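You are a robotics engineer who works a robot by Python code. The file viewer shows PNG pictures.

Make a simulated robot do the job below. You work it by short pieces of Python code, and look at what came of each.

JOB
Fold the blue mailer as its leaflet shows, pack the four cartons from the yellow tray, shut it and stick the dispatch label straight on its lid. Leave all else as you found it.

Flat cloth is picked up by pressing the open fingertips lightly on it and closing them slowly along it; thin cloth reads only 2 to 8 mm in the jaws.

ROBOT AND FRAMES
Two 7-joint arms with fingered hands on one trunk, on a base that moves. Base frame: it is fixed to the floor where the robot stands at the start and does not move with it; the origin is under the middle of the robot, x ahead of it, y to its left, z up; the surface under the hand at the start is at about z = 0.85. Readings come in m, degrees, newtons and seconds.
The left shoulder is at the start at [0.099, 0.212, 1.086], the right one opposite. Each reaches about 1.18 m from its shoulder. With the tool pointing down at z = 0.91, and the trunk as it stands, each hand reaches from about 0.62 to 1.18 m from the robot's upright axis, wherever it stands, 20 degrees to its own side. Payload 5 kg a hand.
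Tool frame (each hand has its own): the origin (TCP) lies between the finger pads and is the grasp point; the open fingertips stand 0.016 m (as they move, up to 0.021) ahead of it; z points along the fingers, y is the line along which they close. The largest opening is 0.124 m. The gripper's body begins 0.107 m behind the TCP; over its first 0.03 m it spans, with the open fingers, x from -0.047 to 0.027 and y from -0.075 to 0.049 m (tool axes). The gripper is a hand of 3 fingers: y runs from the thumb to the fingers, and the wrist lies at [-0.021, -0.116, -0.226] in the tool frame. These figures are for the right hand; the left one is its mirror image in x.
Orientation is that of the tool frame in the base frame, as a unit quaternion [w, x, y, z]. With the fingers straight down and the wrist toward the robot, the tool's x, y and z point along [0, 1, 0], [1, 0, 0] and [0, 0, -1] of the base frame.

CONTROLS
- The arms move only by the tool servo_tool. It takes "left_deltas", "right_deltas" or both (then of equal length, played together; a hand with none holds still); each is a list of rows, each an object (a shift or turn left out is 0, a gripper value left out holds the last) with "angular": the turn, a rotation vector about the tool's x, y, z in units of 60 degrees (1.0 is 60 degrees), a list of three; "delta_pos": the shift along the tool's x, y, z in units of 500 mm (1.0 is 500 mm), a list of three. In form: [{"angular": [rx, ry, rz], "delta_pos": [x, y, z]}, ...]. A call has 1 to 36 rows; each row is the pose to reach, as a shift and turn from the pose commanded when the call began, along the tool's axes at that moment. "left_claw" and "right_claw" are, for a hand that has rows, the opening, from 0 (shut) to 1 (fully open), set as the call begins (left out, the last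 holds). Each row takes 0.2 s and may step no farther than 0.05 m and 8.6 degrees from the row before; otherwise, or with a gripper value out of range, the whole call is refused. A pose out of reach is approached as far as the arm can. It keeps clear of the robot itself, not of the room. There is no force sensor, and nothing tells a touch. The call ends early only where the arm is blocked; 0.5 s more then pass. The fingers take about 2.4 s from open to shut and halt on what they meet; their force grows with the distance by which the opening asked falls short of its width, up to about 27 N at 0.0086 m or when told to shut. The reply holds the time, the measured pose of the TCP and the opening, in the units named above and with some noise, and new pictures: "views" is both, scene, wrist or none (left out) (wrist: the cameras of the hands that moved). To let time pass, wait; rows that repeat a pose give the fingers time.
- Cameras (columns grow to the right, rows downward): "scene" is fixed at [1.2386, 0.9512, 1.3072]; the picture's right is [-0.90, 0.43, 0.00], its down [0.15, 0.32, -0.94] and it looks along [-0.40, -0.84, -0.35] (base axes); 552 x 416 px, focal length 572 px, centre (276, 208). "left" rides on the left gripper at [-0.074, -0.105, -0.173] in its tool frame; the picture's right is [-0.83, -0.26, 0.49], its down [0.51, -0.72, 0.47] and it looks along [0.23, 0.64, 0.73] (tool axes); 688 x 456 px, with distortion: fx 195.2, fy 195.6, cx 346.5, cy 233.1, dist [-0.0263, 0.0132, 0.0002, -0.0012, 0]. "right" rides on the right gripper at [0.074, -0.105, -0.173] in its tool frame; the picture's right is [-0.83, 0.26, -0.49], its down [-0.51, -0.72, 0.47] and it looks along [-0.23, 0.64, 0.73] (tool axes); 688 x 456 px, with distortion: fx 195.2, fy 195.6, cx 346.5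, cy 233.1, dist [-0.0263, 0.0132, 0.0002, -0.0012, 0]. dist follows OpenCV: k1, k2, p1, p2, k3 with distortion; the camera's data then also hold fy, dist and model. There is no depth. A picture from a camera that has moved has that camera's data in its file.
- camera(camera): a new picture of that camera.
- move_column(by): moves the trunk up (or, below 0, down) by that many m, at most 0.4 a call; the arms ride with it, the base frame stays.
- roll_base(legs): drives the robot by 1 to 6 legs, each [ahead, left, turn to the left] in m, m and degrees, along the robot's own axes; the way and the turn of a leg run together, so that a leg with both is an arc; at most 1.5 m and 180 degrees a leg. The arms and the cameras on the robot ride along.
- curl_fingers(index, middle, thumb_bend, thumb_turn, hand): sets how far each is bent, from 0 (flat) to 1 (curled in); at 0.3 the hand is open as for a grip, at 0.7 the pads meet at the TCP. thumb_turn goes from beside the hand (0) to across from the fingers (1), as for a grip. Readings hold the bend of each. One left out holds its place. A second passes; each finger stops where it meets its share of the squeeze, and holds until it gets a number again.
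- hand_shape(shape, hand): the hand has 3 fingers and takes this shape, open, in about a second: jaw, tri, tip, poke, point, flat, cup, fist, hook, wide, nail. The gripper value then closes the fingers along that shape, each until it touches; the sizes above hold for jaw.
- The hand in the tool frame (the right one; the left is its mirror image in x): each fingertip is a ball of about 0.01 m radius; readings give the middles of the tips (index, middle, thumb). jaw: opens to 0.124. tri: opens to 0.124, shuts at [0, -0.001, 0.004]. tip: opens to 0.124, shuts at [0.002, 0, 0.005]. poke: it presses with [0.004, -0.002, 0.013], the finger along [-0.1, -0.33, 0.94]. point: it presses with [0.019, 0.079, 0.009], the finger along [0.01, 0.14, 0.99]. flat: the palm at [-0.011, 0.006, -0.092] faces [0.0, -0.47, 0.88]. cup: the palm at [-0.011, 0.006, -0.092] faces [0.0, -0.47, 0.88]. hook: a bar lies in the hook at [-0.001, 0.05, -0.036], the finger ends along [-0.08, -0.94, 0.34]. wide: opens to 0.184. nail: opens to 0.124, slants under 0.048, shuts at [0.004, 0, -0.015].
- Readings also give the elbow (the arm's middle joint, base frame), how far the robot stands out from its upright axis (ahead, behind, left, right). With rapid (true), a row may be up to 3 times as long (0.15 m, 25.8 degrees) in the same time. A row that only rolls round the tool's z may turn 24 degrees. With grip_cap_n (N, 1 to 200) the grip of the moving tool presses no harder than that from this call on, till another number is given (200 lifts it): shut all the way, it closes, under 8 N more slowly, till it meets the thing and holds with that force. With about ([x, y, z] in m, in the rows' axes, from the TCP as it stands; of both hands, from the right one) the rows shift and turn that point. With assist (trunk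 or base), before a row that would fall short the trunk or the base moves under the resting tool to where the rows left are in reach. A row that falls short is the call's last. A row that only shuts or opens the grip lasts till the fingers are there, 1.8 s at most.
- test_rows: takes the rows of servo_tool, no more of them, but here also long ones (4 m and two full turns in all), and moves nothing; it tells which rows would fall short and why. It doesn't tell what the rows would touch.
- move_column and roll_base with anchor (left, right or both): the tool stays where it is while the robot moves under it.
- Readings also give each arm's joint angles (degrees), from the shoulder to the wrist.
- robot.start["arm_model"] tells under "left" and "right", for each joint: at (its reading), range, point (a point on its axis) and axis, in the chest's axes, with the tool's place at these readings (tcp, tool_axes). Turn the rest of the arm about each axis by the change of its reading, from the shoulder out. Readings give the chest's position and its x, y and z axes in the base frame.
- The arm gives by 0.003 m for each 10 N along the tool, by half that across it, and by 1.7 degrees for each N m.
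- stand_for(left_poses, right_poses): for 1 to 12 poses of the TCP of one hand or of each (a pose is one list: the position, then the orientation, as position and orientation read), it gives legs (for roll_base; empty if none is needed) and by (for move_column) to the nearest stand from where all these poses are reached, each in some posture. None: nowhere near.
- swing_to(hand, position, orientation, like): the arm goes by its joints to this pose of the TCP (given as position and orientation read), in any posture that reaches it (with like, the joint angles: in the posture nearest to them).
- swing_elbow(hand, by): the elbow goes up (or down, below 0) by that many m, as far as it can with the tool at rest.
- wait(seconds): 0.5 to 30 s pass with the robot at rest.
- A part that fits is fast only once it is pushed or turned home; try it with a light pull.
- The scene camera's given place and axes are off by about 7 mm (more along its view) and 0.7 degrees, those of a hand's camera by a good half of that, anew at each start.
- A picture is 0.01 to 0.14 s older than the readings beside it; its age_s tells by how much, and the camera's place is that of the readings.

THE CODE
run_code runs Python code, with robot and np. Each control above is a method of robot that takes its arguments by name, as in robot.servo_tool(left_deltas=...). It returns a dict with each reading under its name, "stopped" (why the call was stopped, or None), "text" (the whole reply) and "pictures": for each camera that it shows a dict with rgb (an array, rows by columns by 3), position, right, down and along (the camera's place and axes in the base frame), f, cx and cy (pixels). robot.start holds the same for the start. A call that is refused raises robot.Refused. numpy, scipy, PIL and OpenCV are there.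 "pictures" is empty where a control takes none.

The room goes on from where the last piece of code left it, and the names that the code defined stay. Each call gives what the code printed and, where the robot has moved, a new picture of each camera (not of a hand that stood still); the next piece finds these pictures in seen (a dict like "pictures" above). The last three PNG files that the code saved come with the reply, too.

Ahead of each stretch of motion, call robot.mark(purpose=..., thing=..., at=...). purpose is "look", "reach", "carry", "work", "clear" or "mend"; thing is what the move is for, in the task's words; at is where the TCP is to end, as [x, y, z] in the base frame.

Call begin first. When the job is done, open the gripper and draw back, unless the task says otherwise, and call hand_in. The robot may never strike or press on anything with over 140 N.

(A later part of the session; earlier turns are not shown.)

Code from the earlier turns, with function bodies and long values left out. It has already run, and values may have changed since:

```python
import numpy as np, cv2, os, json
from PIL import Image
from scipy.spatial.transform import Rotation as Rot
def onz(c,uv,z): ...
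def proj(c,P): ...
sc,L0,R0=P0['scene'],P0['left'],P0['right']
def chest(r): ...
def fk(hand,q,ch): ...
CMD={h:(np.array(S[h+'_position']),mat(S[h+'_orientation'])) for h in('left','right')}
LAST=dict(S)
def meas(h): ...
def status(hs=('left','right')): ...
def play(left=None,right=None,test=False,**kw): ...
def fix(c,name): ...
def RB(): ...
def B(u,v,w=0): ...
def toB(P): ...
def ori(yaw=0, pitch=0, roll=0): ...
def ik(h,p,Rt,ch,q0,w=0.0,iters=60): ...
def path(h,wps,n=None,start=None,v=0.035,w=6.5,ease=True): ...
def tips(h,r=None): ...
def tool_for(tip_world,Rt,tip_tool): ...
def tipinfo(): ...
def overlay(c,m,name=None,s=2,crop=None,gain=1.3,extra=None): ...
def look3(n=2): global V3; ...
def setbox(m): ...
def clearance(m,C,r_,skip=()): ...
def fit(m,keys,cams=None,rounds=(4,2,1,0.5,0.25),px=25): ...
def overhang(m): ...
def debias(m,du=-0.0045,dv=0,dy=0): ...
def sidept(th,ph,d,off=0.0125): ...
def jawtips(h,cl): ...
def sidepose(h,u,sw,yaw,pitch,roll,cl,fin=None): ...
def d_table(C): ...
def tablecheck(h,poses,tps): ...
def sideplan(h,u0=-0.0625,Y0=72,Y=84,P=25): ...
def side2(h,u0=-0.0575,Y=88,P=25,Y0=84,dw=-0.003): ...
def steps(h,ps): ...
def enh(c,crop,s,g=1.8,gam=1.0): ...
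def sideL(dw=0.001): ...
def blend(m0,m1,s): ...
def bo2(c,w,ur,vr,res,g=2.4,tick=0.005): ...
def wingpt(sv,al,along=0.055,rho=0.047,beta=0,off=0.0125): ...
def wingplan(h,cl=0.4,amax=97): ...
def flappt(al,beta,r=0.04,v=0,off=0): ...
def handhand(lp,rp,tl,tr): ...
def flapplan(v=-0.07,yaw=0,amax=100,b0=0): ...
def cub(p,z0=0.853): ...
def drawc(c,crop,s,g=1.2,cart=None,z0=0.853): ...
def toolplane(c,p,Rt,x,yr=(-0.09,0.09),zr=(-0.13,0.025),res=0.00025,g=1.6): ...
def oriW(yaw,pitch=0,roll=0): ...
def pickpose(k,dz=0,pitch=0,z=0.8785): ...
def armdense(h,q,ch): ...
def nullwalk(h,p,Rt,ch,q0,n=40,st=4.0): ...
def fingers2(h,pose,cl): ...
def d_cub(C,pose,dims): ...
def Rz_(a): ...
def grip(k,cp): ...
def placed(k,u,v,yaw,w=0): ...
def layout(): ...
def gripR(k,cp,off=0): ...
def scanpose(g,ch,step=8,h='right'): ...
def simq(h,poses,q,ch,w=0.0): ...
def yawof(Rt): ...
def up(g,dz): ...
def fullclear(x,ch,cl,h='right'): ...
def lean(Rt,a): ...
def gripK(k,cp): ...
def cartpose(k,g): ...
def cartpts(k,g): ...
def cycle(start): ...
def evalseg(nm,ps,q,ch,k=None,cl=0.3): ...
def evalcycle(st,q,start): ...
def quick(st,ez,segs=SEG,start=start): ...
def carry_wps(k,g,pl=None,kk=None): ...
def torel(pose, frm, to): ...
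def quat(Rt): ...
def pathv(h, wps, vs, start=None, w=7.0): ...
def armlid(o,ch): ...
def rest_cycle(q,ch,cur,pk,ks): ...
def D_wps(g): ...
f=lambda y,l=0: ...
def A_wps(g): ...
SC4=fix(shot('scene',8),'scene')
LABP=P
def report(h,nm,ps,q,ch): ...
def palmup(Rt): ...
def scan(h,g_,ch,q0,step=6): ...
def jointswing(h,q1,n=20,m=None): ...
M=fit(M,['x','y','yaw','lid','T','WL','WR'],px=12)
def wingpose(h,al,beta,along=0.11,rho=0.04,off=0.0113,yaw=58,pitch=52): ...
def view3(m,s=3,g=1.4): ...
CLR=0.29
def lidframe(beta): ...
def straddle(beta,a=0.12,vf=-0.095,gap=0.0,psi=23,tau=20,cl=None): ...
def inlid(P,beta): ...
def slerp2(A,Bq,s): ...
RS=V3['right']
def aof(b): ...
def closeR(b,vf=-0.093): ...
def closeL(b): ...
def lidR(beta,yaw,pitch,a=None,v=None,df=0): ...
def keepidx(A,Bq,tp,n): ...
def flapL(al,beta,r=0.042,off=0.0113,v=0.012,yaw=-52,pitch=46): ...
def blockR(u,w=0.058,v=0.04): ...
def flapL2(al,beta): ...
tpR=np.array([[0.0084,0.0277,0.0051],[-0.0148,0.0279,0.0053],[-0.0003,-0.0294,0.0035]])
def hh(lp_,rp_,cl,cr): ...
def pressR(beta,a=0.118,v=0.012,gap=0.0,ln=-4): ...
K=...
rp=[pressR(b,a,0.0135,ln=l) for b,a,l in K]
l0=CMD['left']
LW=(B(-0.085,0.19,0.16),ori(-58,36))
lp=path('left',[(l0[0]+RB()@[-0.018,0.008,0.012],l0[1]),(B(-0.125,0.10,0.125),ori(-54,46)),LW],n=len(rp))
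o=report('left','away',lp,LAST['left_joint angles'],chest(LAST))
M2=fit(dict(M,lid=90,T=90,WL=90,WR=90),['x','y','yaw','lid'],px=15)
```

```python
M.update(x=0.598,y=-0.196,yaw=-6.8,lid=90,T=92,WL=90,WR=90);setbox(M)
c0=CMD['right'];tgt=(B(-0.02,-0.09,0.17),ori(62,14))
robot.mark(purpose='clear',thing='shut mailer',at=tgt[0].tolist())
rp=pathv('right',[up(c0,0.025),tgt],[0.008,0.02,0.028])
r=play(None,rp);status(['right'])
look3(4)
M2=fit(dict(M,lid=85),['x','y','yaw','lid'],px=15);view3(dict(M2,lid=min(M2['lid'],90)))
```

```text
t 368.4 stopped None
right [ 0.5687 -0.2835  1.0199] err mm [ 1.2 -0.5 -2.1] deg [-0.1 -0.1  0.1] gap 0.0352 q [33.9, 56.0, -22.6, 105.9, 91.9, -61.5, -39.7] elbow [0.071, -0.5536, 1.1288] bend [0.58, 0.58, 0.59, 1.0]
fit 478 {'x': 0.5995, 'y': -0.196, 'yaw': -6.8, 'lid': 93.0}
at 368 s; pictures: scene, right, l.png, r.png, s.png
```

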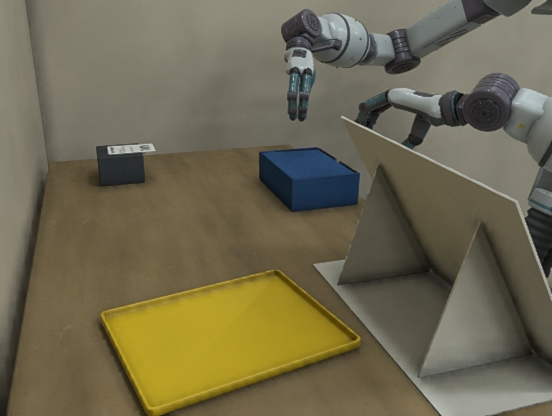

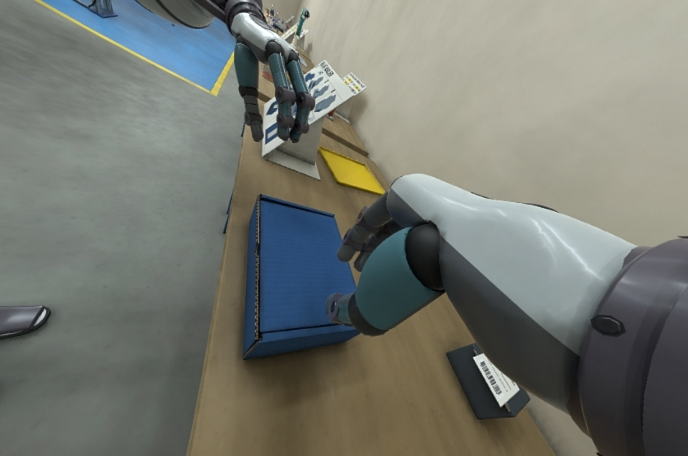

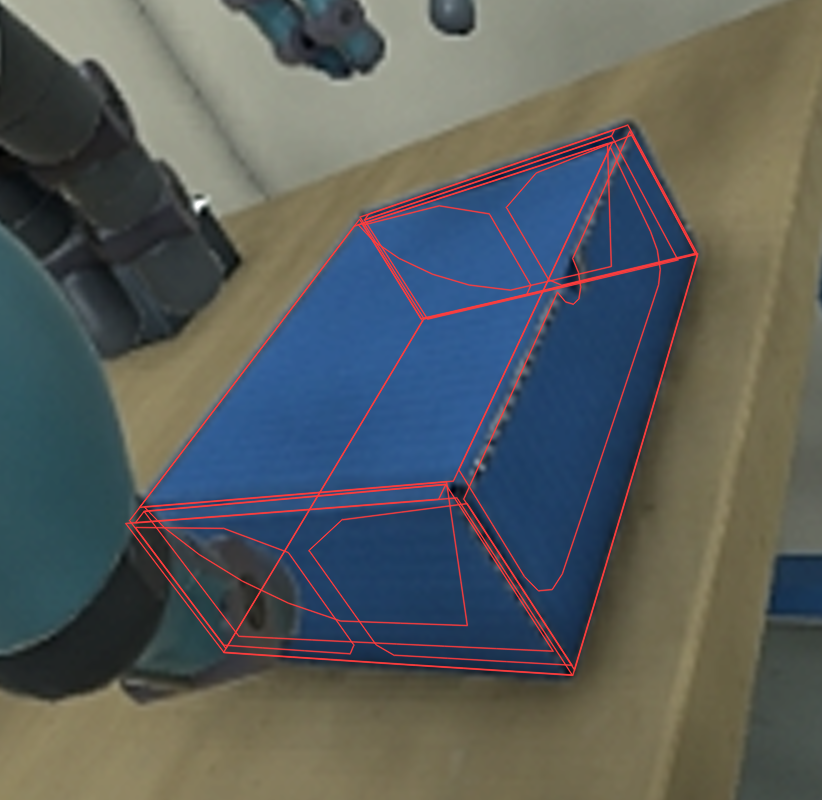

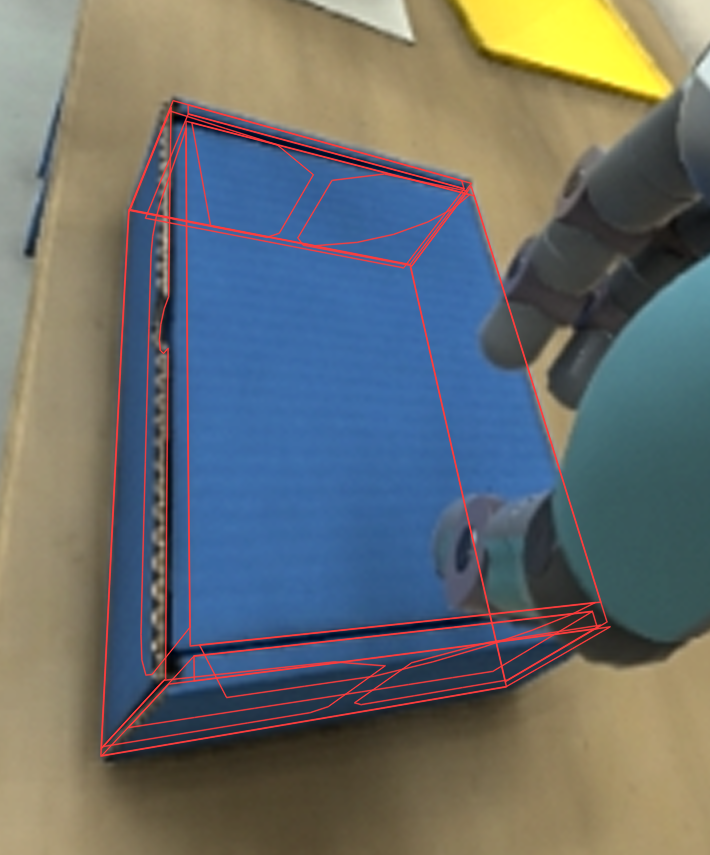

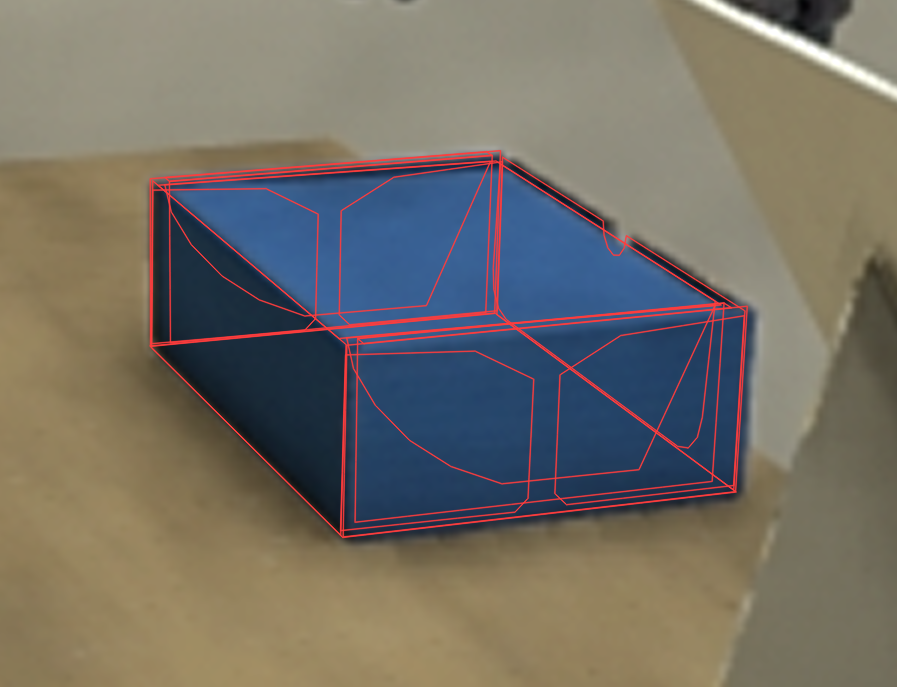

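```python
M.update(x=0.599,y=-0.196,yaw=-6.8,lid=91);setbox(M);RC=V3['right']
def drawq(c,P,s=10,pad=14,g=1.1,name=None):
    uv=proj(c,P);lo=np.floor(uv.min(0)-pad).astype(int).clip(0);hi=np.ceil(uv.max(0)+pad).astype(int)
    s=int(min(s,950/max(hi-lo)));im=np.ascontiguousarray(enh(c,(*lo,*hi),s,g));q=(uv-lo)*s-0.5
    for a,b in zip(q,np.roll(q,-1,0)): cv2.line(im,tuple((a*16).astype(int).tolist()),tuple((b*16).astype(int).tolist()),(255,0,0),1,cv2.LINE_AA,4)
    if name: Image.fromarray(im).save(name)
    print(lo,s);return im
drawq(RS,LABP,name='a.png');drawq(RC,LABP,14,name='b.png');drawq(V3['scene'],LABP,14,8,name='c.png')
```

```text
[511 151] 7
[457 335] 11
[ 99 135] 14
at 368 s; pictures: a.png, b.png, c.png
```

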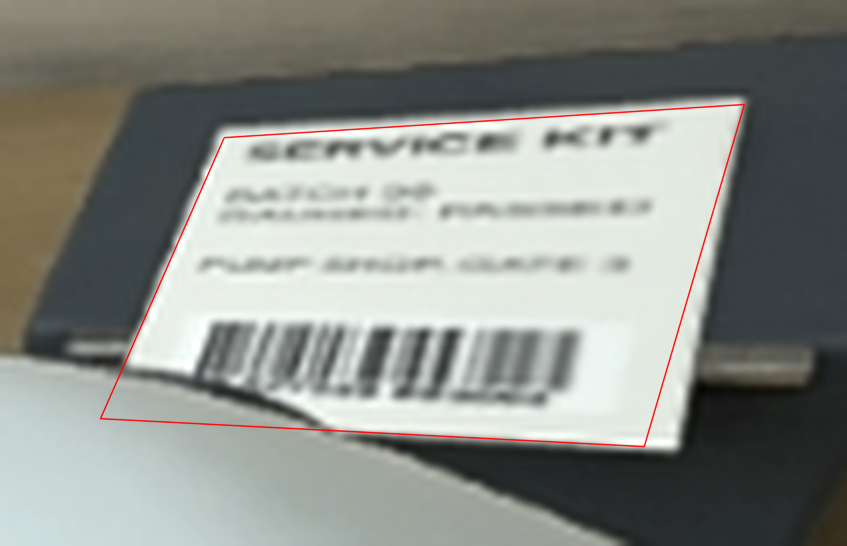

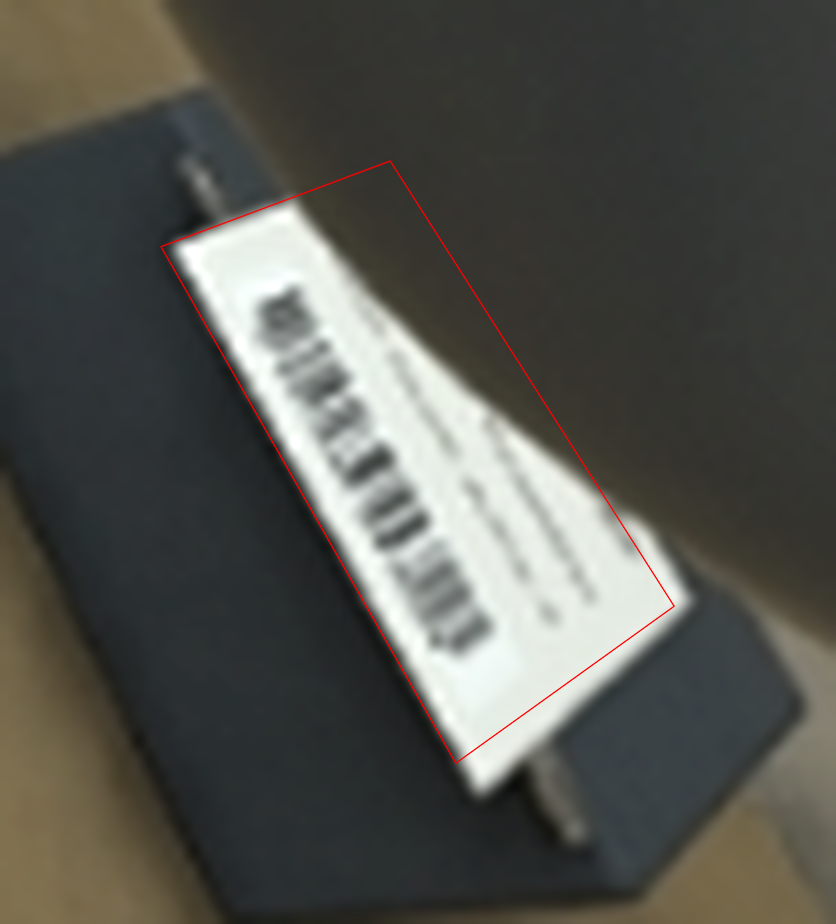

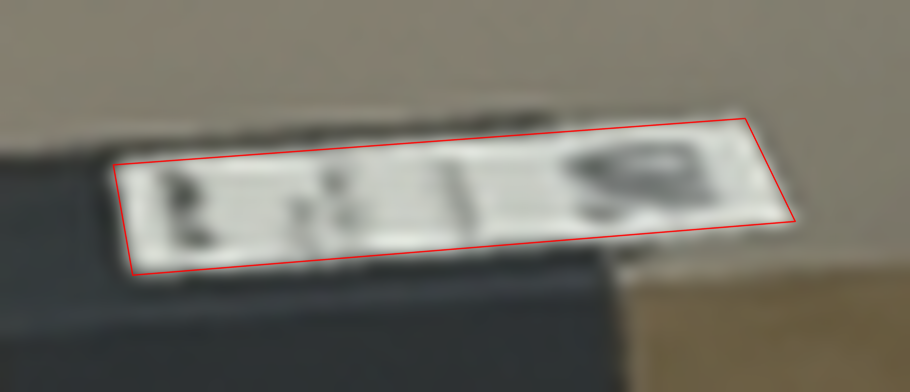

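```python
from scipy.optimize import least_squares
def rect(p,L=None,W=None):
    x,y,z,yaw,pit,rol=p[:6];L=L or p[6];W=W or p[7]
    Rr=Rot.from_euler('ZYX',[yaw,pit,rol],degrees=True).as_matrix()
    return np.array([[L/2,-W/2,0],[L/2,W/2,0],[-L/2,W/2,0],[-L/2,-W/2,0]])@Rr.T+[x,y,z]
OB=[(RS,{0:(747,98),1:(219,130),3:(680,452)},(511,151),7),(RC,{2:(170,245),3:(479,799),0:(693,601)},(457,335),11),(fix(L0,'left'),dict(enumerate([[445,275],[-10,495],[452,817]])),(521,88),10),(SC4,dict(enumerate([[262,198],[283,297],[850,250],[805,160]])),(85,130),12)]
def res(p):
    P=rect([p[0],p[1],p[2],p[3],0,0,p[4],p[5]]);return np.concatenate([(proj(c,P[[k]])[0]-(np.array(v)/s+o)) for c,d,o,s in OB for k,v in d.items()])
sol=least_squares(res,[0.953,-0.482,0.925,-9,0.115,0.075],x_scale=[.001,.001,.001,1,.001,.001]);print(sol.x.round(4),sol.fun.round(1))
LAB=sol.x;LABP=rect([*LAB[:4],0,0,LAB[4],LAB[5]]);print(LABP.round(4))
Rl=Rz_(LAB[3])
for c,px in((RS,np.array([[812,346],[70,340],[812,388]])/7+[511,151]),(RC,np.array([[585,842],[187,157],[640,895],[205,88]])/11+[457,335])): print(((onz(c,px,LAB[2]-0.002)-LAB[:3])@Rl).round(4).tolist())
```

```text
[ 0.9526 -0.4829  0.9254 -7.5652  0.1151  0.0772] [-0.3  0.5 -0.4  0.4  0.4  0.2 -0.7  0.1 -0.9 -0.1 -1.3  0.3  0.1 -1.9
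 -0.5 -1.1  0.  -1.1  0.3 -0.   0.  -0.6 -0.1 -0.1  0.1  0.1]
[[ 1.0046 -0.5288  0.9254]
 [ 1.0148 -0.4522  0.9254]
 [ 0.9006 -0.437   0.9254]
 [ 0.8905 -0.5136  0.9254]]
[[-0.0231, -0.0501, -0.002], [-0.0274, 0.0499, -0.002], [-0.0353, -0.0506, -0.002]]
[[-0.025, -0.0518, -0.002], [-0.0263, 0.0495, -0.002], [-0.0173, -0.0601, -0.002], [-0.0034, 0.059, -0.002]]
at 368 s; pictures: none, as the robot has not moved
```

```python
ch=chest(LAST);LY=-7.8;Rl=Rz_(LY);LC=np.array([0.9526,-0.4829,0.9254])
PIN=np.array([0,-0.0005,0.0045])
def labpose(dx=0,dz=0,pitch=64,bite=0.0135): return tool_for(LC+Rl@[-0.0575+bite+dx,0,dz],oriW(LY,pitch),PIN)
preL=labpose(-0.055,0.012,62)
Wk=nullwalk('right',*preL,ch,np.array([50,32,-42,48,66,26,-16.]),n=60)
for q in Wk[::4]:
    if q[4]>20 and q[5]>0:
        print(q.round(),fk('right',q,ch)[2][3].round(2));jointswing('right',q)
```

```text
[ 35.  25. -10.  65.  21.  11.   6.] [ 0.16 -0.37  0.99]
right easel 0.412 box 0.024 wall 0.172 table 0.032 [[0.57, -0.28, 1.02], [0.68, -0.34, 1.01], [0.77, -0.4, 1.0], [0.82, -0.45, 0.99], [0.84, -0.48, 0.96]]
[ 35.  27. -13.  65.  34.  12.  -4.] [ 0.16 -0.38  1.  ]
right easel 0.412 box 0.024 wall 0.172 table 0.034 [[0.57, -0.28, 1.02], [0.68, -0.33, 1.01], [0.76, -0.39, 1.0], [0.81, -0.44, 0.98], [0.84, -0.47, 0.96]]
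[ 36.  29. -17.  65.  46.  13. -13.] [ 0.16 -0.4   1.01]
right easel 0.412 box 0.024 wall 0.172 table 0.038 [[0.57, -0.28, 1.02], [0.68, -0.33, 1.01], [0.76, -0.38, 0.99], [0.81, -0.43, 0.98], [0.84, -0.46, 0.96]]
[ 37.  32. -23.  65.  58.  16. -20.] [ 0.16 -0.42  1.02]
right easel 0.412 box 0.024 wall 0.172 table 0.039 [[0.57, -0.28, 1.02], [0.67, -0.32, 1.01], [0.75, -0.37, 0.99], [0.81, -0.41, 0.97], [0.84, -0.45, 0.95]]
[ 39.  36. -30.  65.  70.  20. -26.] [ 0.16 -0.44  1.04]
right easel 0.412 box 0.024 wall 0.172 table 0.039 [[0.57, -0.28, 1.02], [0.67, -0.31, 1.0], [0.75, -0.35, 0.99], [0.81, -0.4, 0.97], [0.84, -0.44, 0.95]]
[ 42.  39. -40.  65.  80.  24. -30.] [ 0.17 -0.46  1.06]
right easel 0.412 box 0.024 wall 0.172 table 0.039 [[0.57, -0.28, 1.02], [0.66, -0.3, 1.0], [0.74, -0.34, 0.98], [0.8, -0.39, 0.96], [0.84, -0.44, 0.95]]
[ 47.  43. -50.  65.  89.  29. -31.] [ 0.18 -0.48  1.09]
right easel 0.410 box 0.023 wall 0.172 table 0.039 [[0.57, -0.28, 1.02], [0.66, -0.3, 1.0], [0.74, -0.33, 0.97], [0.8, -0.37, 0.95], [0.84, -0.43, 0.94]]
[ 52.  45. -62.  65.  96.  35. -30.] [ 0.19 -0.49  1.12]
right easel 0.406 box 0.019 wall 0.172 table 0.039 [[0.57, -0.28, 1.02], [0.66, -0.29, 0.99], [0.74, -0.31, 0.97], [0.8, -0.36, 0.95], [0.84, -0.42, 0.94]]
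[ 58.  47. -74.  65. 103.  40. -29.] [ 0.2  -0.5   1.14]
right easel 0.399 box 0.013 wall 0.172 table 0.039 [[0.57, -0.28, 1.02], [0.66, -0.27, 0.99], [0.74, -0.29, 0.96], [0.8, -0.34, 0.94], [0.84, -0.41, 0.93]]
[ 65.  48. -87.  65. 108.  44. -27.] [ 0.22 -0.51  1.17]
right easel 0.388 box 0.005 wall 0.172 table 0.030 [[0.57, -0.28, 1.02], [0.66, -0.26, 0.99], [0.74, -0.28, 0.95], [0.8, -0.32, 0.93], [0.84, -0.4, 0.92]]
[ 71.  47. -99.  65. 114.  49. -24.] [ 0.24 -0.51  1.2 ]
right easel 0.375 box -0.004 wall 0.172 table 0.019 [[0.57, -0.28, 1.02], [0.66, -0.25, 0.98], [0.74, -0.25, 0.95], [0.8, -0.3, 0.91], [0.84, -0.39, 0.91]]
[  78.   46. -112.   65.  120.   53.  -22.] [ 0.26 -0.51  1.23]
right easel 0.356 box -0.012 wall 0.172 table 0.005 [[0.57, -0.28, 1.02], [0.66, -0.23, 0.98], [0.73, -0.23, 0.94], [0.79, -0.28, 0.9], [0.84, -0.38, 0.9]]
[  84.   44. -124.   65.  126.   58.  -18.] [ 0.28 -0.5   1.25]
right easel 0.335 box -0.018 wall 0.172 table -0.014 [[0.57, -0.28, 1.02], [0.65, -0.21, 0.98], [0.73, -0.2, 0.92], [0.79, -0.25, 0.88], [0.83, -0.36, 0.88]]
[  89.   41. -136.   65.  132.   62.  -14.] [ 0.31 -0.48  1.28]
right easel 0.307 box -0.032 wall 0.172 table -0.035 [[0.57, -0.28, 1.02], [0.65, -0.19, 0.97], [0.72, -0.16, 0.91], [0.78, -0.21, 0.85], [0.83, -0.35, 0.86]]
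at 368 s; pictures: none, as the robot has not moved
```

```python
q0=np.array(LAST['right_joint angles'],float);q1=ik('right',*preL,ch,[43,40,-42,65,82,25,-30],0,50)[0]
def jpath(h,q0,q1,p1,n,bump=(0,0,0)):
    out=[];e0=CMD[h][0]-fk(h,q0,ch)[0];e1=p1[0]-fk(h,q1,ch)[0]
    for t in np.linspace(0,1,n+1)[1:]:
        s=t-0.5*np.sin(2*np.pi*t)/(2*np.pi);p,Rt,_,_=fk(h,q0+(q1-q0)*s,ch);out.append((p+e0*(1-s)+e1*s+np.array(bump)*np.sin(np.pi*s),Rt))
    out[-1]=p1;return out
for bump in[(0,-0.03,0.025),(0,0,0.03)]:
    rp=jpath('right',q0,q1,preL,17,bump);o=report('right','tolabel',rp,q0,ch);print([x[0].round().tolist() for x in o[::2]])
    print(min(fullclear(x,ch,CLR)[1] for x in o))
steps('right',rp)
```

```text
right tolabel 17 mg 31 err 0.0 easel 0.449 wall 0.176 table 0.02 [  36.    8.   19.   65.  109.  -20. -109.] [ 0.2  -0.26  0.96] dq 15.0
[[34.0, 55.0, -22.0, 105.0, 91.0, -60.0, -39.0], [34.0, 53.0, -21.0, 102.0, 90.0, -55.0, -39.0], [34.0, 50.0, -19.0, 97.0, 88.0, -49.0, -39.0], [34.0, 45.0, -17.0, 90.0, 85.0, -39.0, -38.0], [34.0, 39.0, -15.0, 83.0, 81.0, -28.0, -40.0], [34.0, 34.0, -12.0, 77.0, 83.0, -17.0, -47.0], [33.0, 26.0, -5.0, 71.0, 97.0, -11.0, -71.0], [34.0, 15.0, 9.0, 67.0, 105.0, -16.0, -94.0], [36.0, 8.0, 19.0, 65.0, 109.0, -20.0, -109.0]]
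(0.024, 'SR', 15)
  right tolabel 17 mg 39 err 0.0 easel 0.446 wall 0.176 table 0.039 [ 39.  36. -31.  65.  71.  20. -27.] [ 0.16 -0.44  1.04] dq 12.0
[[34.0, 55.0, -22.0, 105.0, 91.0, -60.0, -39.0], [34.0, 53.0, -21.0, 102.0, 89.0, -55.0, -38.0], [34.0, 49.0, -20.0, 98.0, 86.0, -48.0, -36.0], [34.0, 45.0, -18.0, 93.0, 81.0, -39.0, -34.0], [34.0, 39.0, -16.0, 86.0, 75.0, -27.0, -33.0], [34.0, 34.0, -14.0, 79.0, 74.0, -15.0, -37.0], [37.0, 38.0, -26.0, 73.0, 75.0, 4.0, -32.0], [39.0, 37.0, -30.0, 68.0, 73.0, 14.0, -29.0], [39.0, 36.0, -31.0, 65.0, 71.0, 20.0, -27.0]]
(0.024, 'SR', 15)
steps [(0.014, 2.5), (0.016, 3.0), (0.019, 3.6), (0.023, 4.4), (0.028, 5.3), (0.031, 6.0), (0.034, 6.6), (0.034, 6.9), (0.034, 6.9), (0.031, 6.6), (0.027, 6.1), (0.023, 5.3), (0.019, 4.5), (0.014, 3.7), (0.011, 3.0), (0.009, 2.4), (0.007, 2.1)]
at 368 s; pictures: none, as the robot has not moved
```

```python
robot.mark(purpose='reach',thing='dispatch label',at=labpose()[0].tolist())
r=play(None,rp);status(['right'])
look3(4);RP=V3['right']
drawq(V3['right'],LABP,10,40,1.5,'a.png')
c=V3['scene'];im=np.ascontiguousarray(enh(c,(90,110,230,200),7,1.3))
for p in (proj(c,np.r_[tips('right'),LABP])-[90,110])*7: cv2.drawMarker(im,(int(p[0]),int(p[1])),(255,0,0),cv2.MARKER_CROSS,9,1)
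Image.fromarray(im).save('b.png')
```

```text
t 373.0 stopped None
right [ 0.8517 -0.4695  0.9399] err mm [ 0.9 -0.5 -0.1] deg [ 0.   0.1 -0.1] gap 0.0351 q [35.6, 8.6, 18.2, 64.9, 110.0, -19.5, -108.6] elbow [0.1956, -0.2597, 0.9611] bend [0.58, 0.58, 0.59, 1.0]
[256 220] 6
at 373 s; pictures: scene, right, a.png, b.png
```

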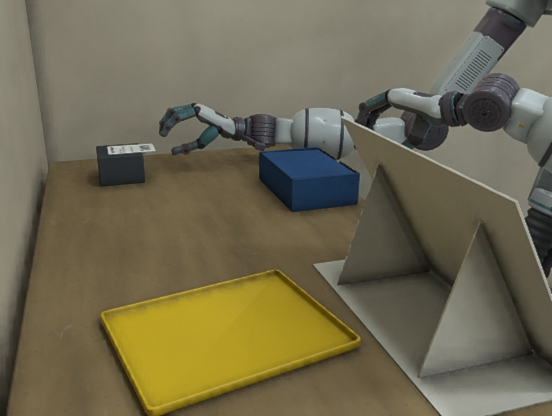

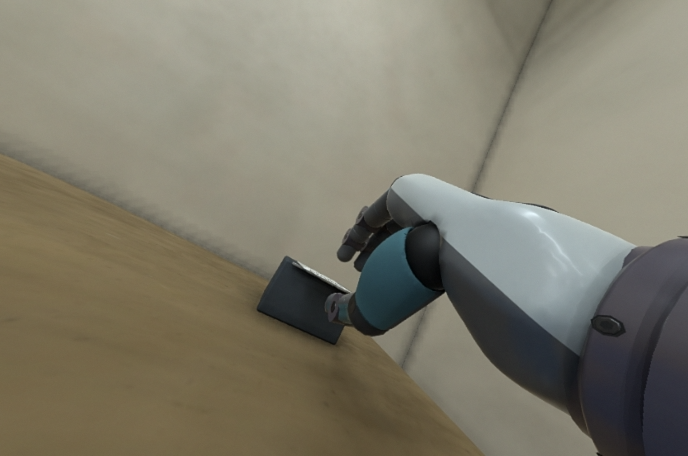

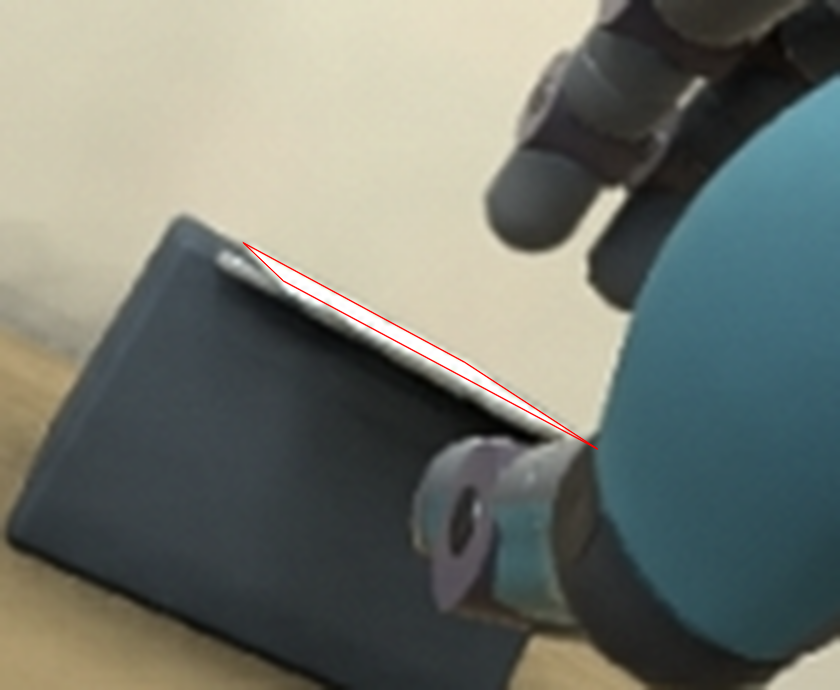

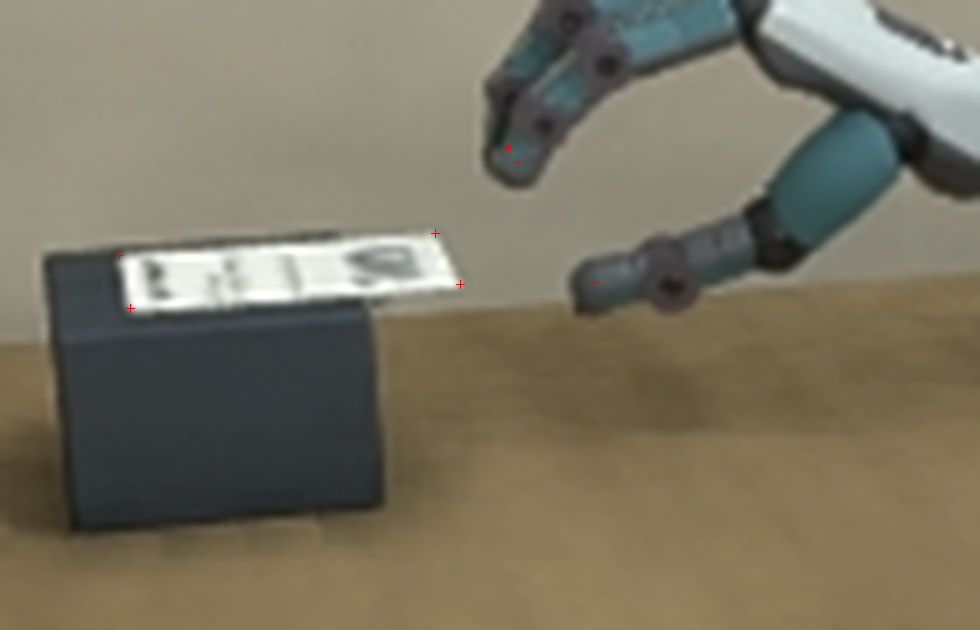

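```python
gL=labpose();gL=(gL[0]+[-0.0008,0.0005,0.0],gL[1])
rp=pathv('right',[labpose(-0.028,0.002,63.5),gL],[0.012,0.014,0.007])
o=report('right','in',rp,LAST['right_joint angles'],chest(LAST));print(min(fullclear(x,chest(LAST),CLR)[1] for x in o))
r=play(None,rp);status(['right']);print(((tips('right')-LC)@Rl).round(4))
look3(3)
drawq(V3['right'],LABP,10,40,1.5,'a.png')
def scz(P,crop,s,name,g=1.3,c=None):
    c=c or V3['scene'];im=np.ascontiguousarray(enh(c,crop,s,g))
    for p in (proj(c,P)-crop[:2])*s: cv2.drawMarker(im,(int(p[0]),int(p[1])),(255,0,0),cv2.MARKER_CROSS,9,1)
    Image.fromarray(im).save(name)
scz(np.r_[tips('right'),LABP],(90,110,230,200),7,'b.png')
```

```text
right in 5 mg 29 err 0.0 easel 0.49 wall 0.351 table 0.017 [  46.    6.   28.   48.  115.  -29. -127.] [ 0.27 -0.25  1.01] dq 5.0
(0.005, 'SR', 4)
t 375.0 stopped None
right [ 0.9049 -0.4766  0.9258] err mm [ 0.5 -0.7 -2. ] deg [-0.1 -0.  -0.1] gap 0.0351 q [46.6, 5.3, 28.6, 47.5, 114.6, -29.1, -126.8] elbow [0.2744, -0.2466, 1.0089] bend [0.58, 0.58, 0.59, 1.0]
[[-0.0314  0.0082  0.0231]
 [-0.0312 -0.015   0.0232]
 [-0.057  -0.0004 -0.0274]]
[261 218] 6
at 375 s; pictures: scene, right, a.png, b.png
```

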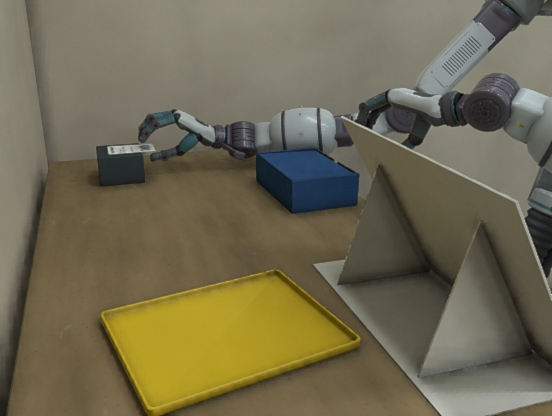

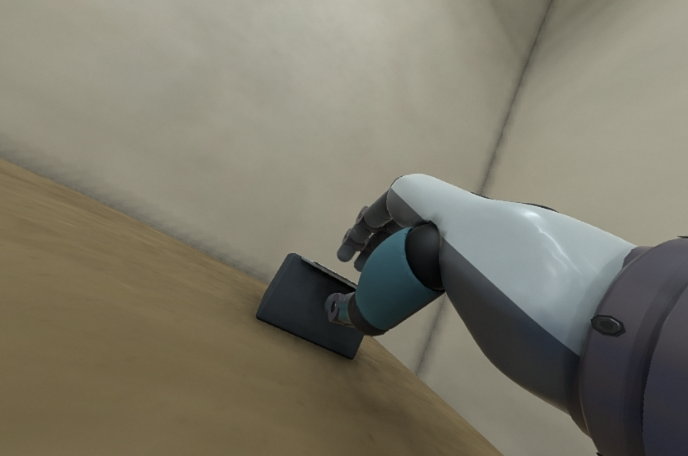

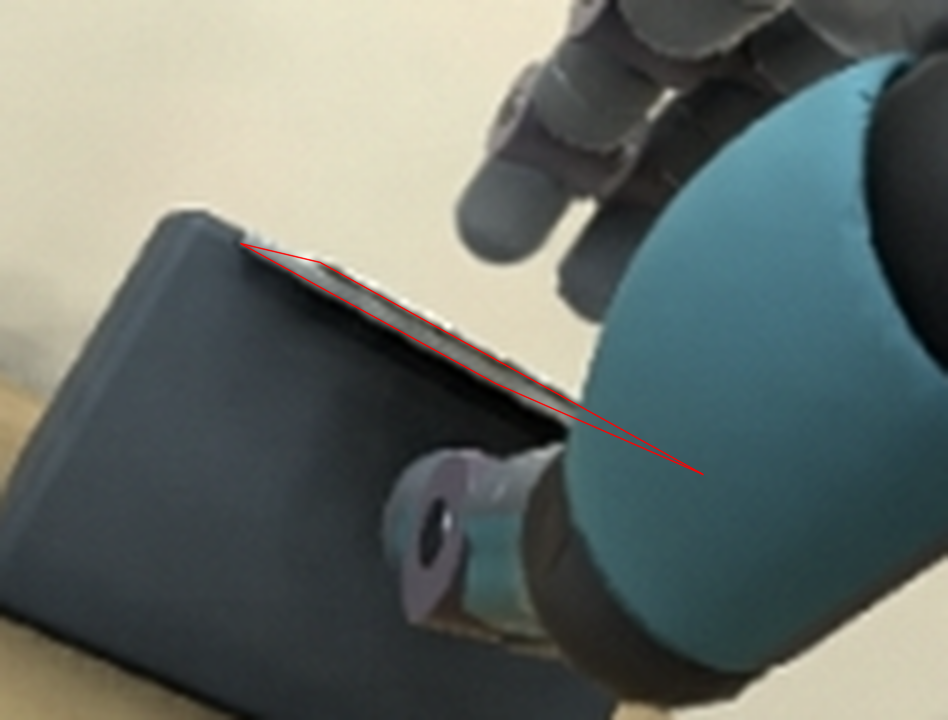

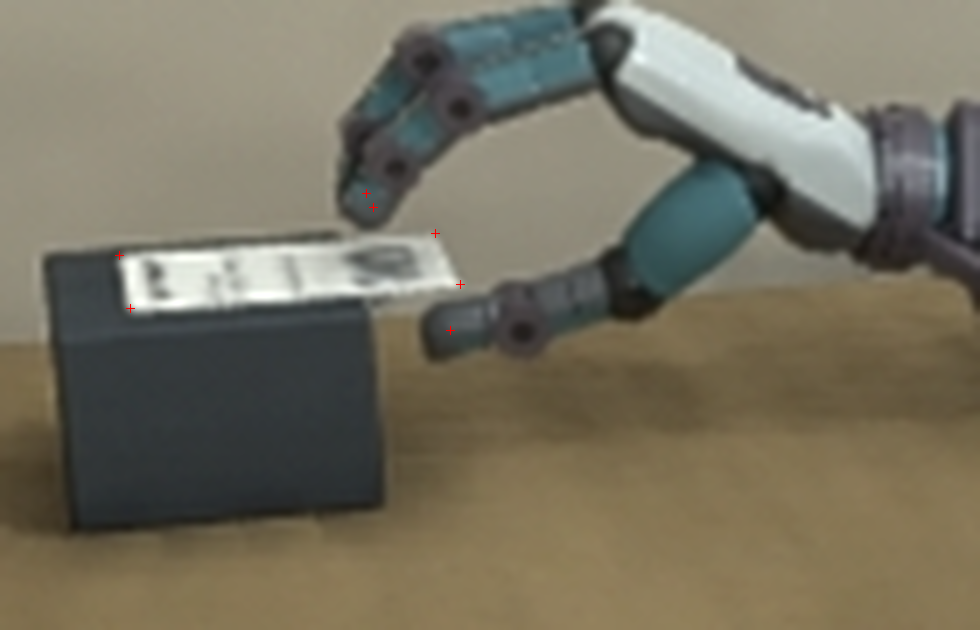

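```python
gL2=(gL[0]+Rl@[0.001,0,0.003],gL[1])
robot.mark(purpose='work',thing='pinch the dispatch label',at=gL2[0].tolist())
r=play(None,[gL2]*6,right_claw=0.0,grip_cap_n=12);status(['right']);print(LAST['right_fingertips'],((tips('right')-LC)@Rl).round(4))
look3(3)
drawq(V3['right'],LABP,10,40,1.5,'a.png');scz(np.r_[tips('right'),LABP],(90,110,230,200),7,'b.png')
M2=fit(dict(M,lid=90),['x','y','yaw'],cams={k:V3[k] for k in('scene','left')},px=15)
```

```text
t 376.7 stopped None
right [ 0.9058 -0.4762  0.9297] err mm [ 0.4 -0.2 -1.1] deg [-0.   0.1  0. ] gap 0.0 q [46.7, 5.4, 28.5, 47.7, 114.4, -28.9, -126.5] elbow [0.2755, -0.2478, 1.0116] bend [0.7, 0.7, 0.69, 1.0]
[[0.0088, 0.008, 0.0052], [-0.0145, 0.0074, 0.0059], [-0.0006, -0.0127, 0.0032]] [[-0.0391  0.0091  0.0092]
 [-0.0387 -0.0142  0.0084]
 [-0.05   -0.0003 -0.0085]]
[260 219] 5
fit 76 {'x': 0.6065, 'y': -0.1885, 'yaw': -5.4}
at 377 s; pictures: scene, right, a.png, b.png
```

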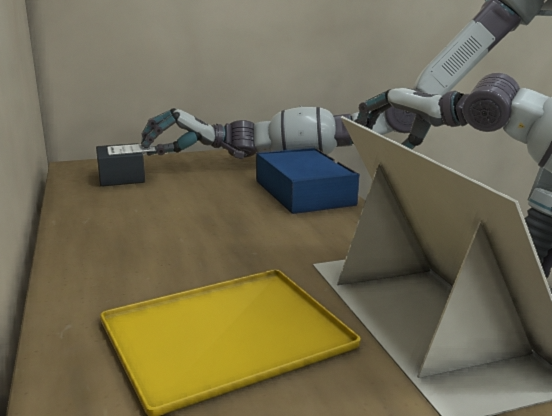

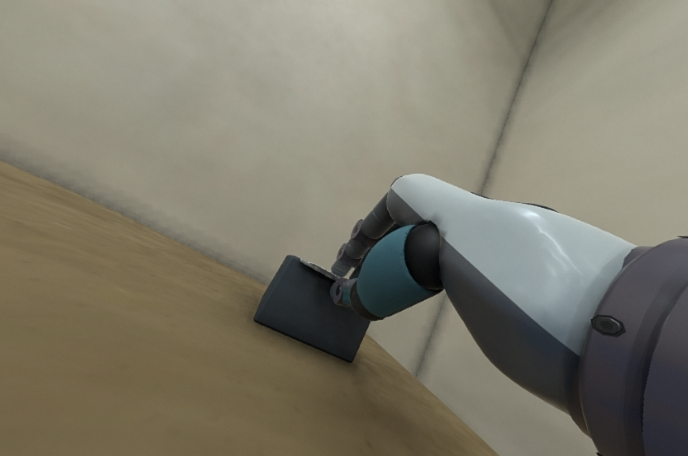

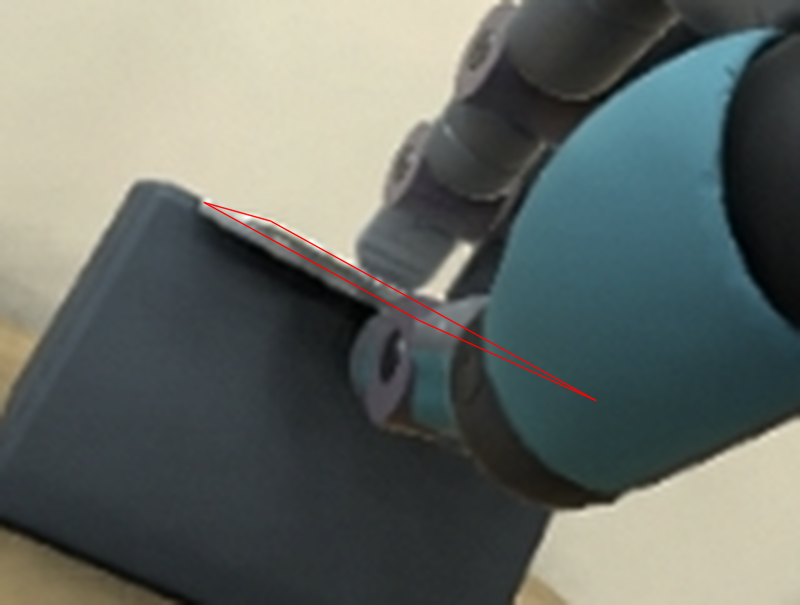

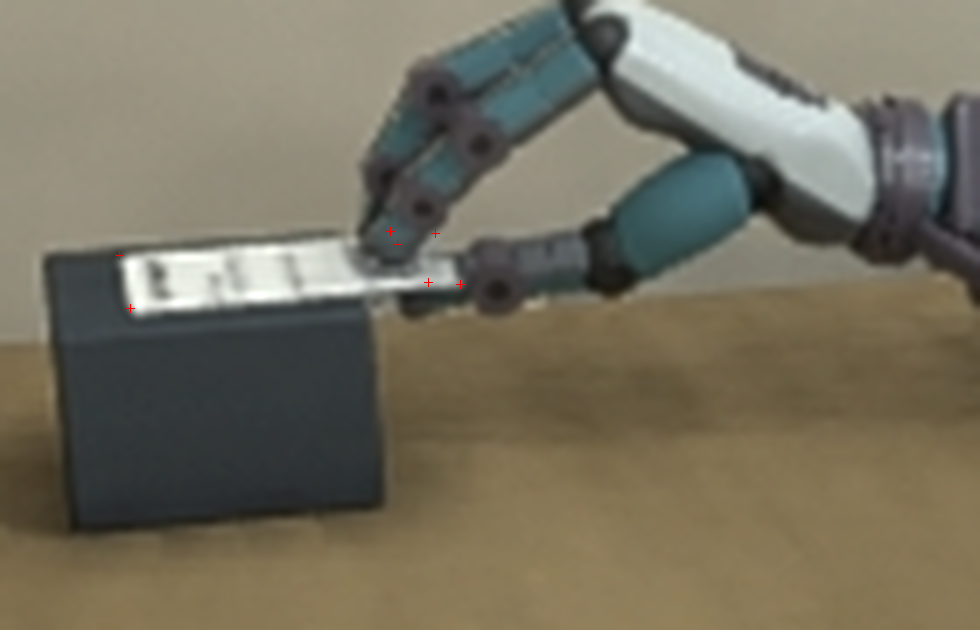

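```python
M.update(x=M2['x'],y=M2['y'],yaw=M2['yaw']);setbox(M)
tgt=(gL2[0]+Rl@[-0.015,0,0.085],gL2[1])
rp=pathv('right',[(gL2[0]+Rl@[-0.001,0,0.02],gL2[1]),tgt],[0.005,0.013,0.022])
o=report('right','lift',rp,LAST['right_joint angles'],chest(LAST));print([fullclear(x,chest(LAST),0)[1] for x in o])
robot.mark(purpose='carry',thing='dispatch label',at=B(-0.04,-0.0205,0.1).tolist())
r=play(None,rp);status(['right']);print(LAST['right_fingertips'])
look3(4)
LH=(LABP-gL2[0])@gL2[1];g_=meas('right');P=LH@g_[1].T+g_[0]
drawq(V3['right'],P,10,40,1.3,'a.png');scz(np.r_[tips('right'),P],(90,80,230,200),7,'b.png')
```

```text
right lift 7 mg 29 err 0.0 easel 0.489 wall 0.351 table 0.026 [  41.   11.   14.   64.  106.  -16. -101.] [ 0.23 -0.28  0.99] dq 6.0
[(0.013, 'SR', 24), (0.015, 'SR', 24), (0.018, 'SR', 24), (0.023, 'SR', 24), (0.03, 'SR', 24), (0.039, 'SR', 24), (0.05, 'SR', 3)]
t 379.2 stopped None
right [ 0.8908 -0.473   1.0166] err mm [0.3 1.  0.8] deg [-0.1 -0.  -0.1] gap 0.0025 q [40.6, 12.1, 12.4, 64.7, 107.8, -15.0, -101.7] elbow [0.2283, -0.2857, 0.9872] bend [0.71, 0.71, 0.71, 1.0]
[[0.0076, 0.0084, 0.0045], [-0.0157, 0.0083, 0.0035], [0.0005, -0.0088, 0.0014]]
[259 220] 6
at 379 s; pictures: scene, right, a.png, b.png
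```

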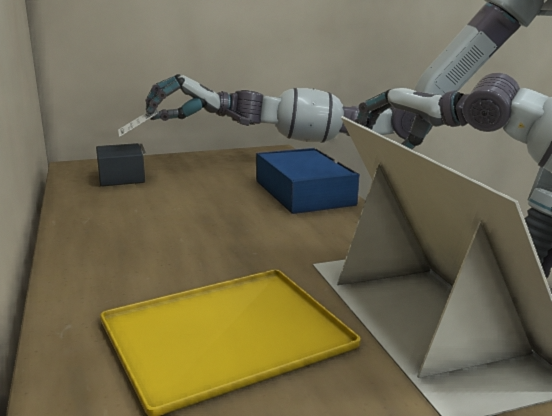

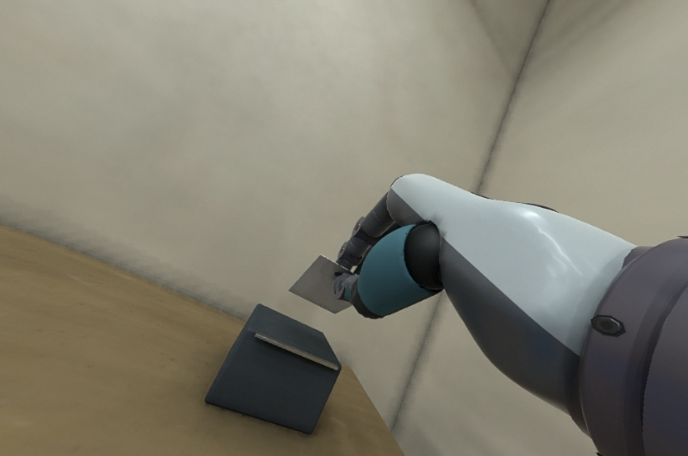

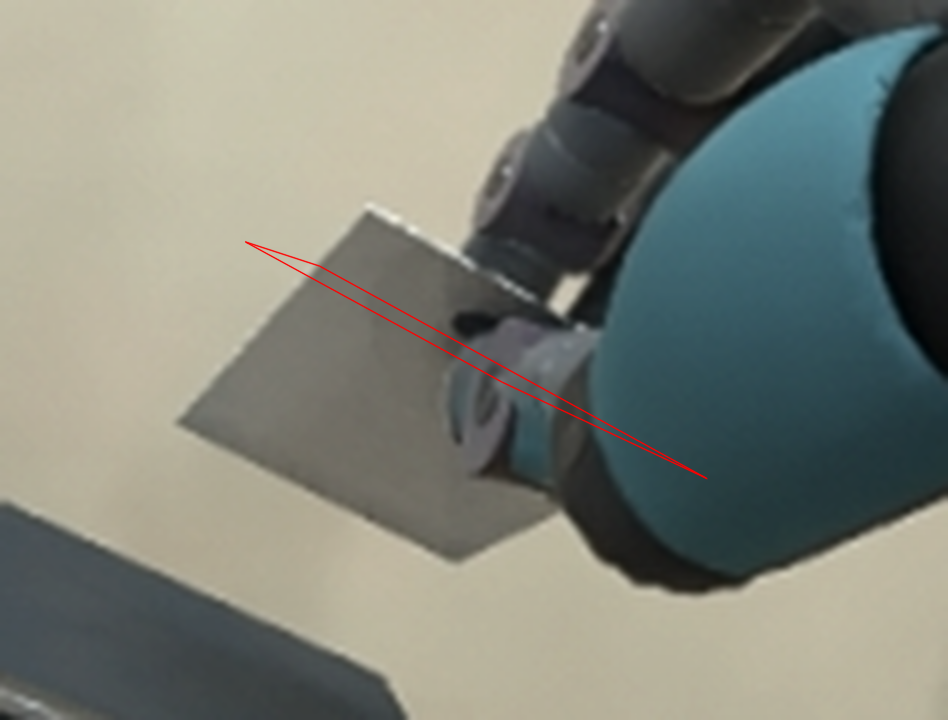

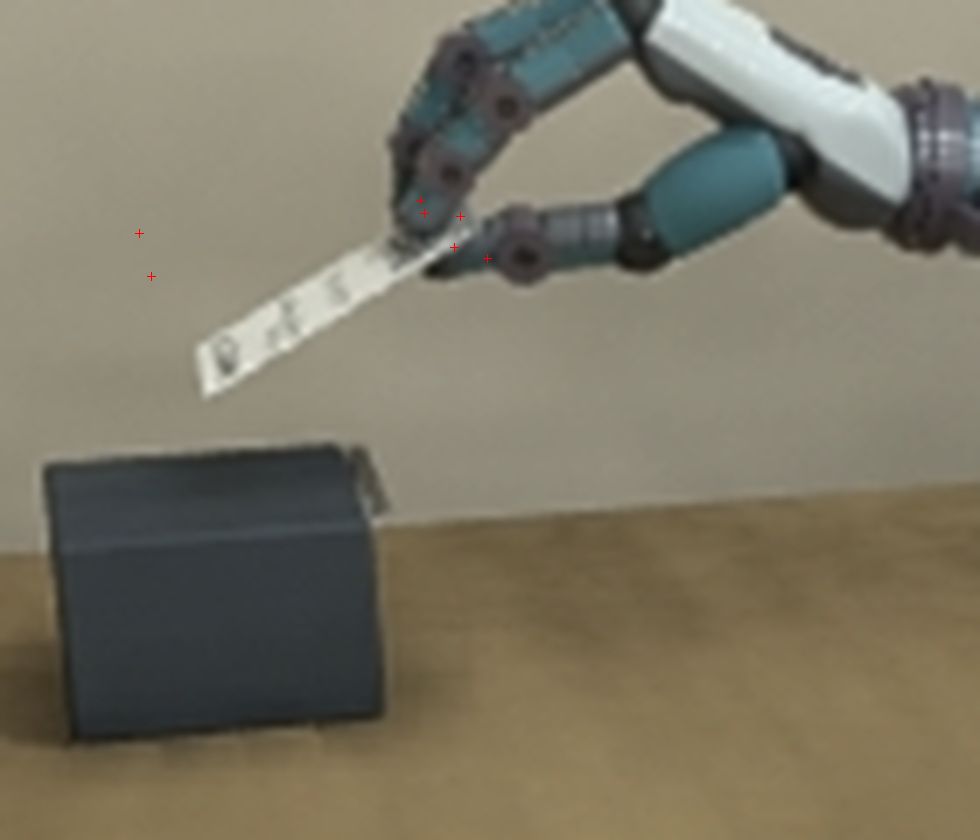

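```python
LL,LWd=0.115,0.076
def fitlab(obs,p0,w=None):
    def res(p):
        P=rect(p,LL,LWd);return np.concatenate([(proj(c,P[[k]])[0]-(np.array(v)/s+o))*wt for c,d,o,s,wt in obs for k,v in d.items()])
    sol=least_squares(res,p0,x_scale=[.001]*3+[1]*3);print(sol.x.round(4),sol.fun.round(1));return sol.x
p=fitlab([(V3['right'],{2:(368,205),1:(177,423),0:(457,563)},(259,220),6,1),(V3['scene'],{0:(195,347),1:(205,398),2:(478,227)},(90,80),7,1)],[0.93,-0.48,0.995,-8,26,0])
g_=meas('right');LH=(rect(p,LL,LWd)-g_[0])@g_[1];print(LH.round(4))
M2=fit(dict(M,lid=90),['x','y','yaw'],cams={k:V3[k] for k in('scene','left')},px=15);view3(M2) if False else None
overlay(V3['left'],M2,'a.png',6,(310,190,470,340),1.5);overlay(V3['scene'],M2,'b.png',7,(240,135,380,225),1.5)
```

```text
[ 0.9302 -0.4824  0.9955 -9.8645 29.1266 -0.5038] [-0.1  0.1 -0.2  0.4 -0.2  0.   0.1 -0.3 -0.5 -0.5  0.4 -0.5]
[[-0.0436 -0.0048  0.1017]
 [ 0.0324 -0.0042  0.104 ]
 [ 0.0358  0.0022 -0.0107]
 [-0.0401  0.0016 -0.0131]]
fit 49 {'x': 0.607, 'y': -0.186, 'yaw': -5.4}
at 379 s; pictures: a.png, b.png
```

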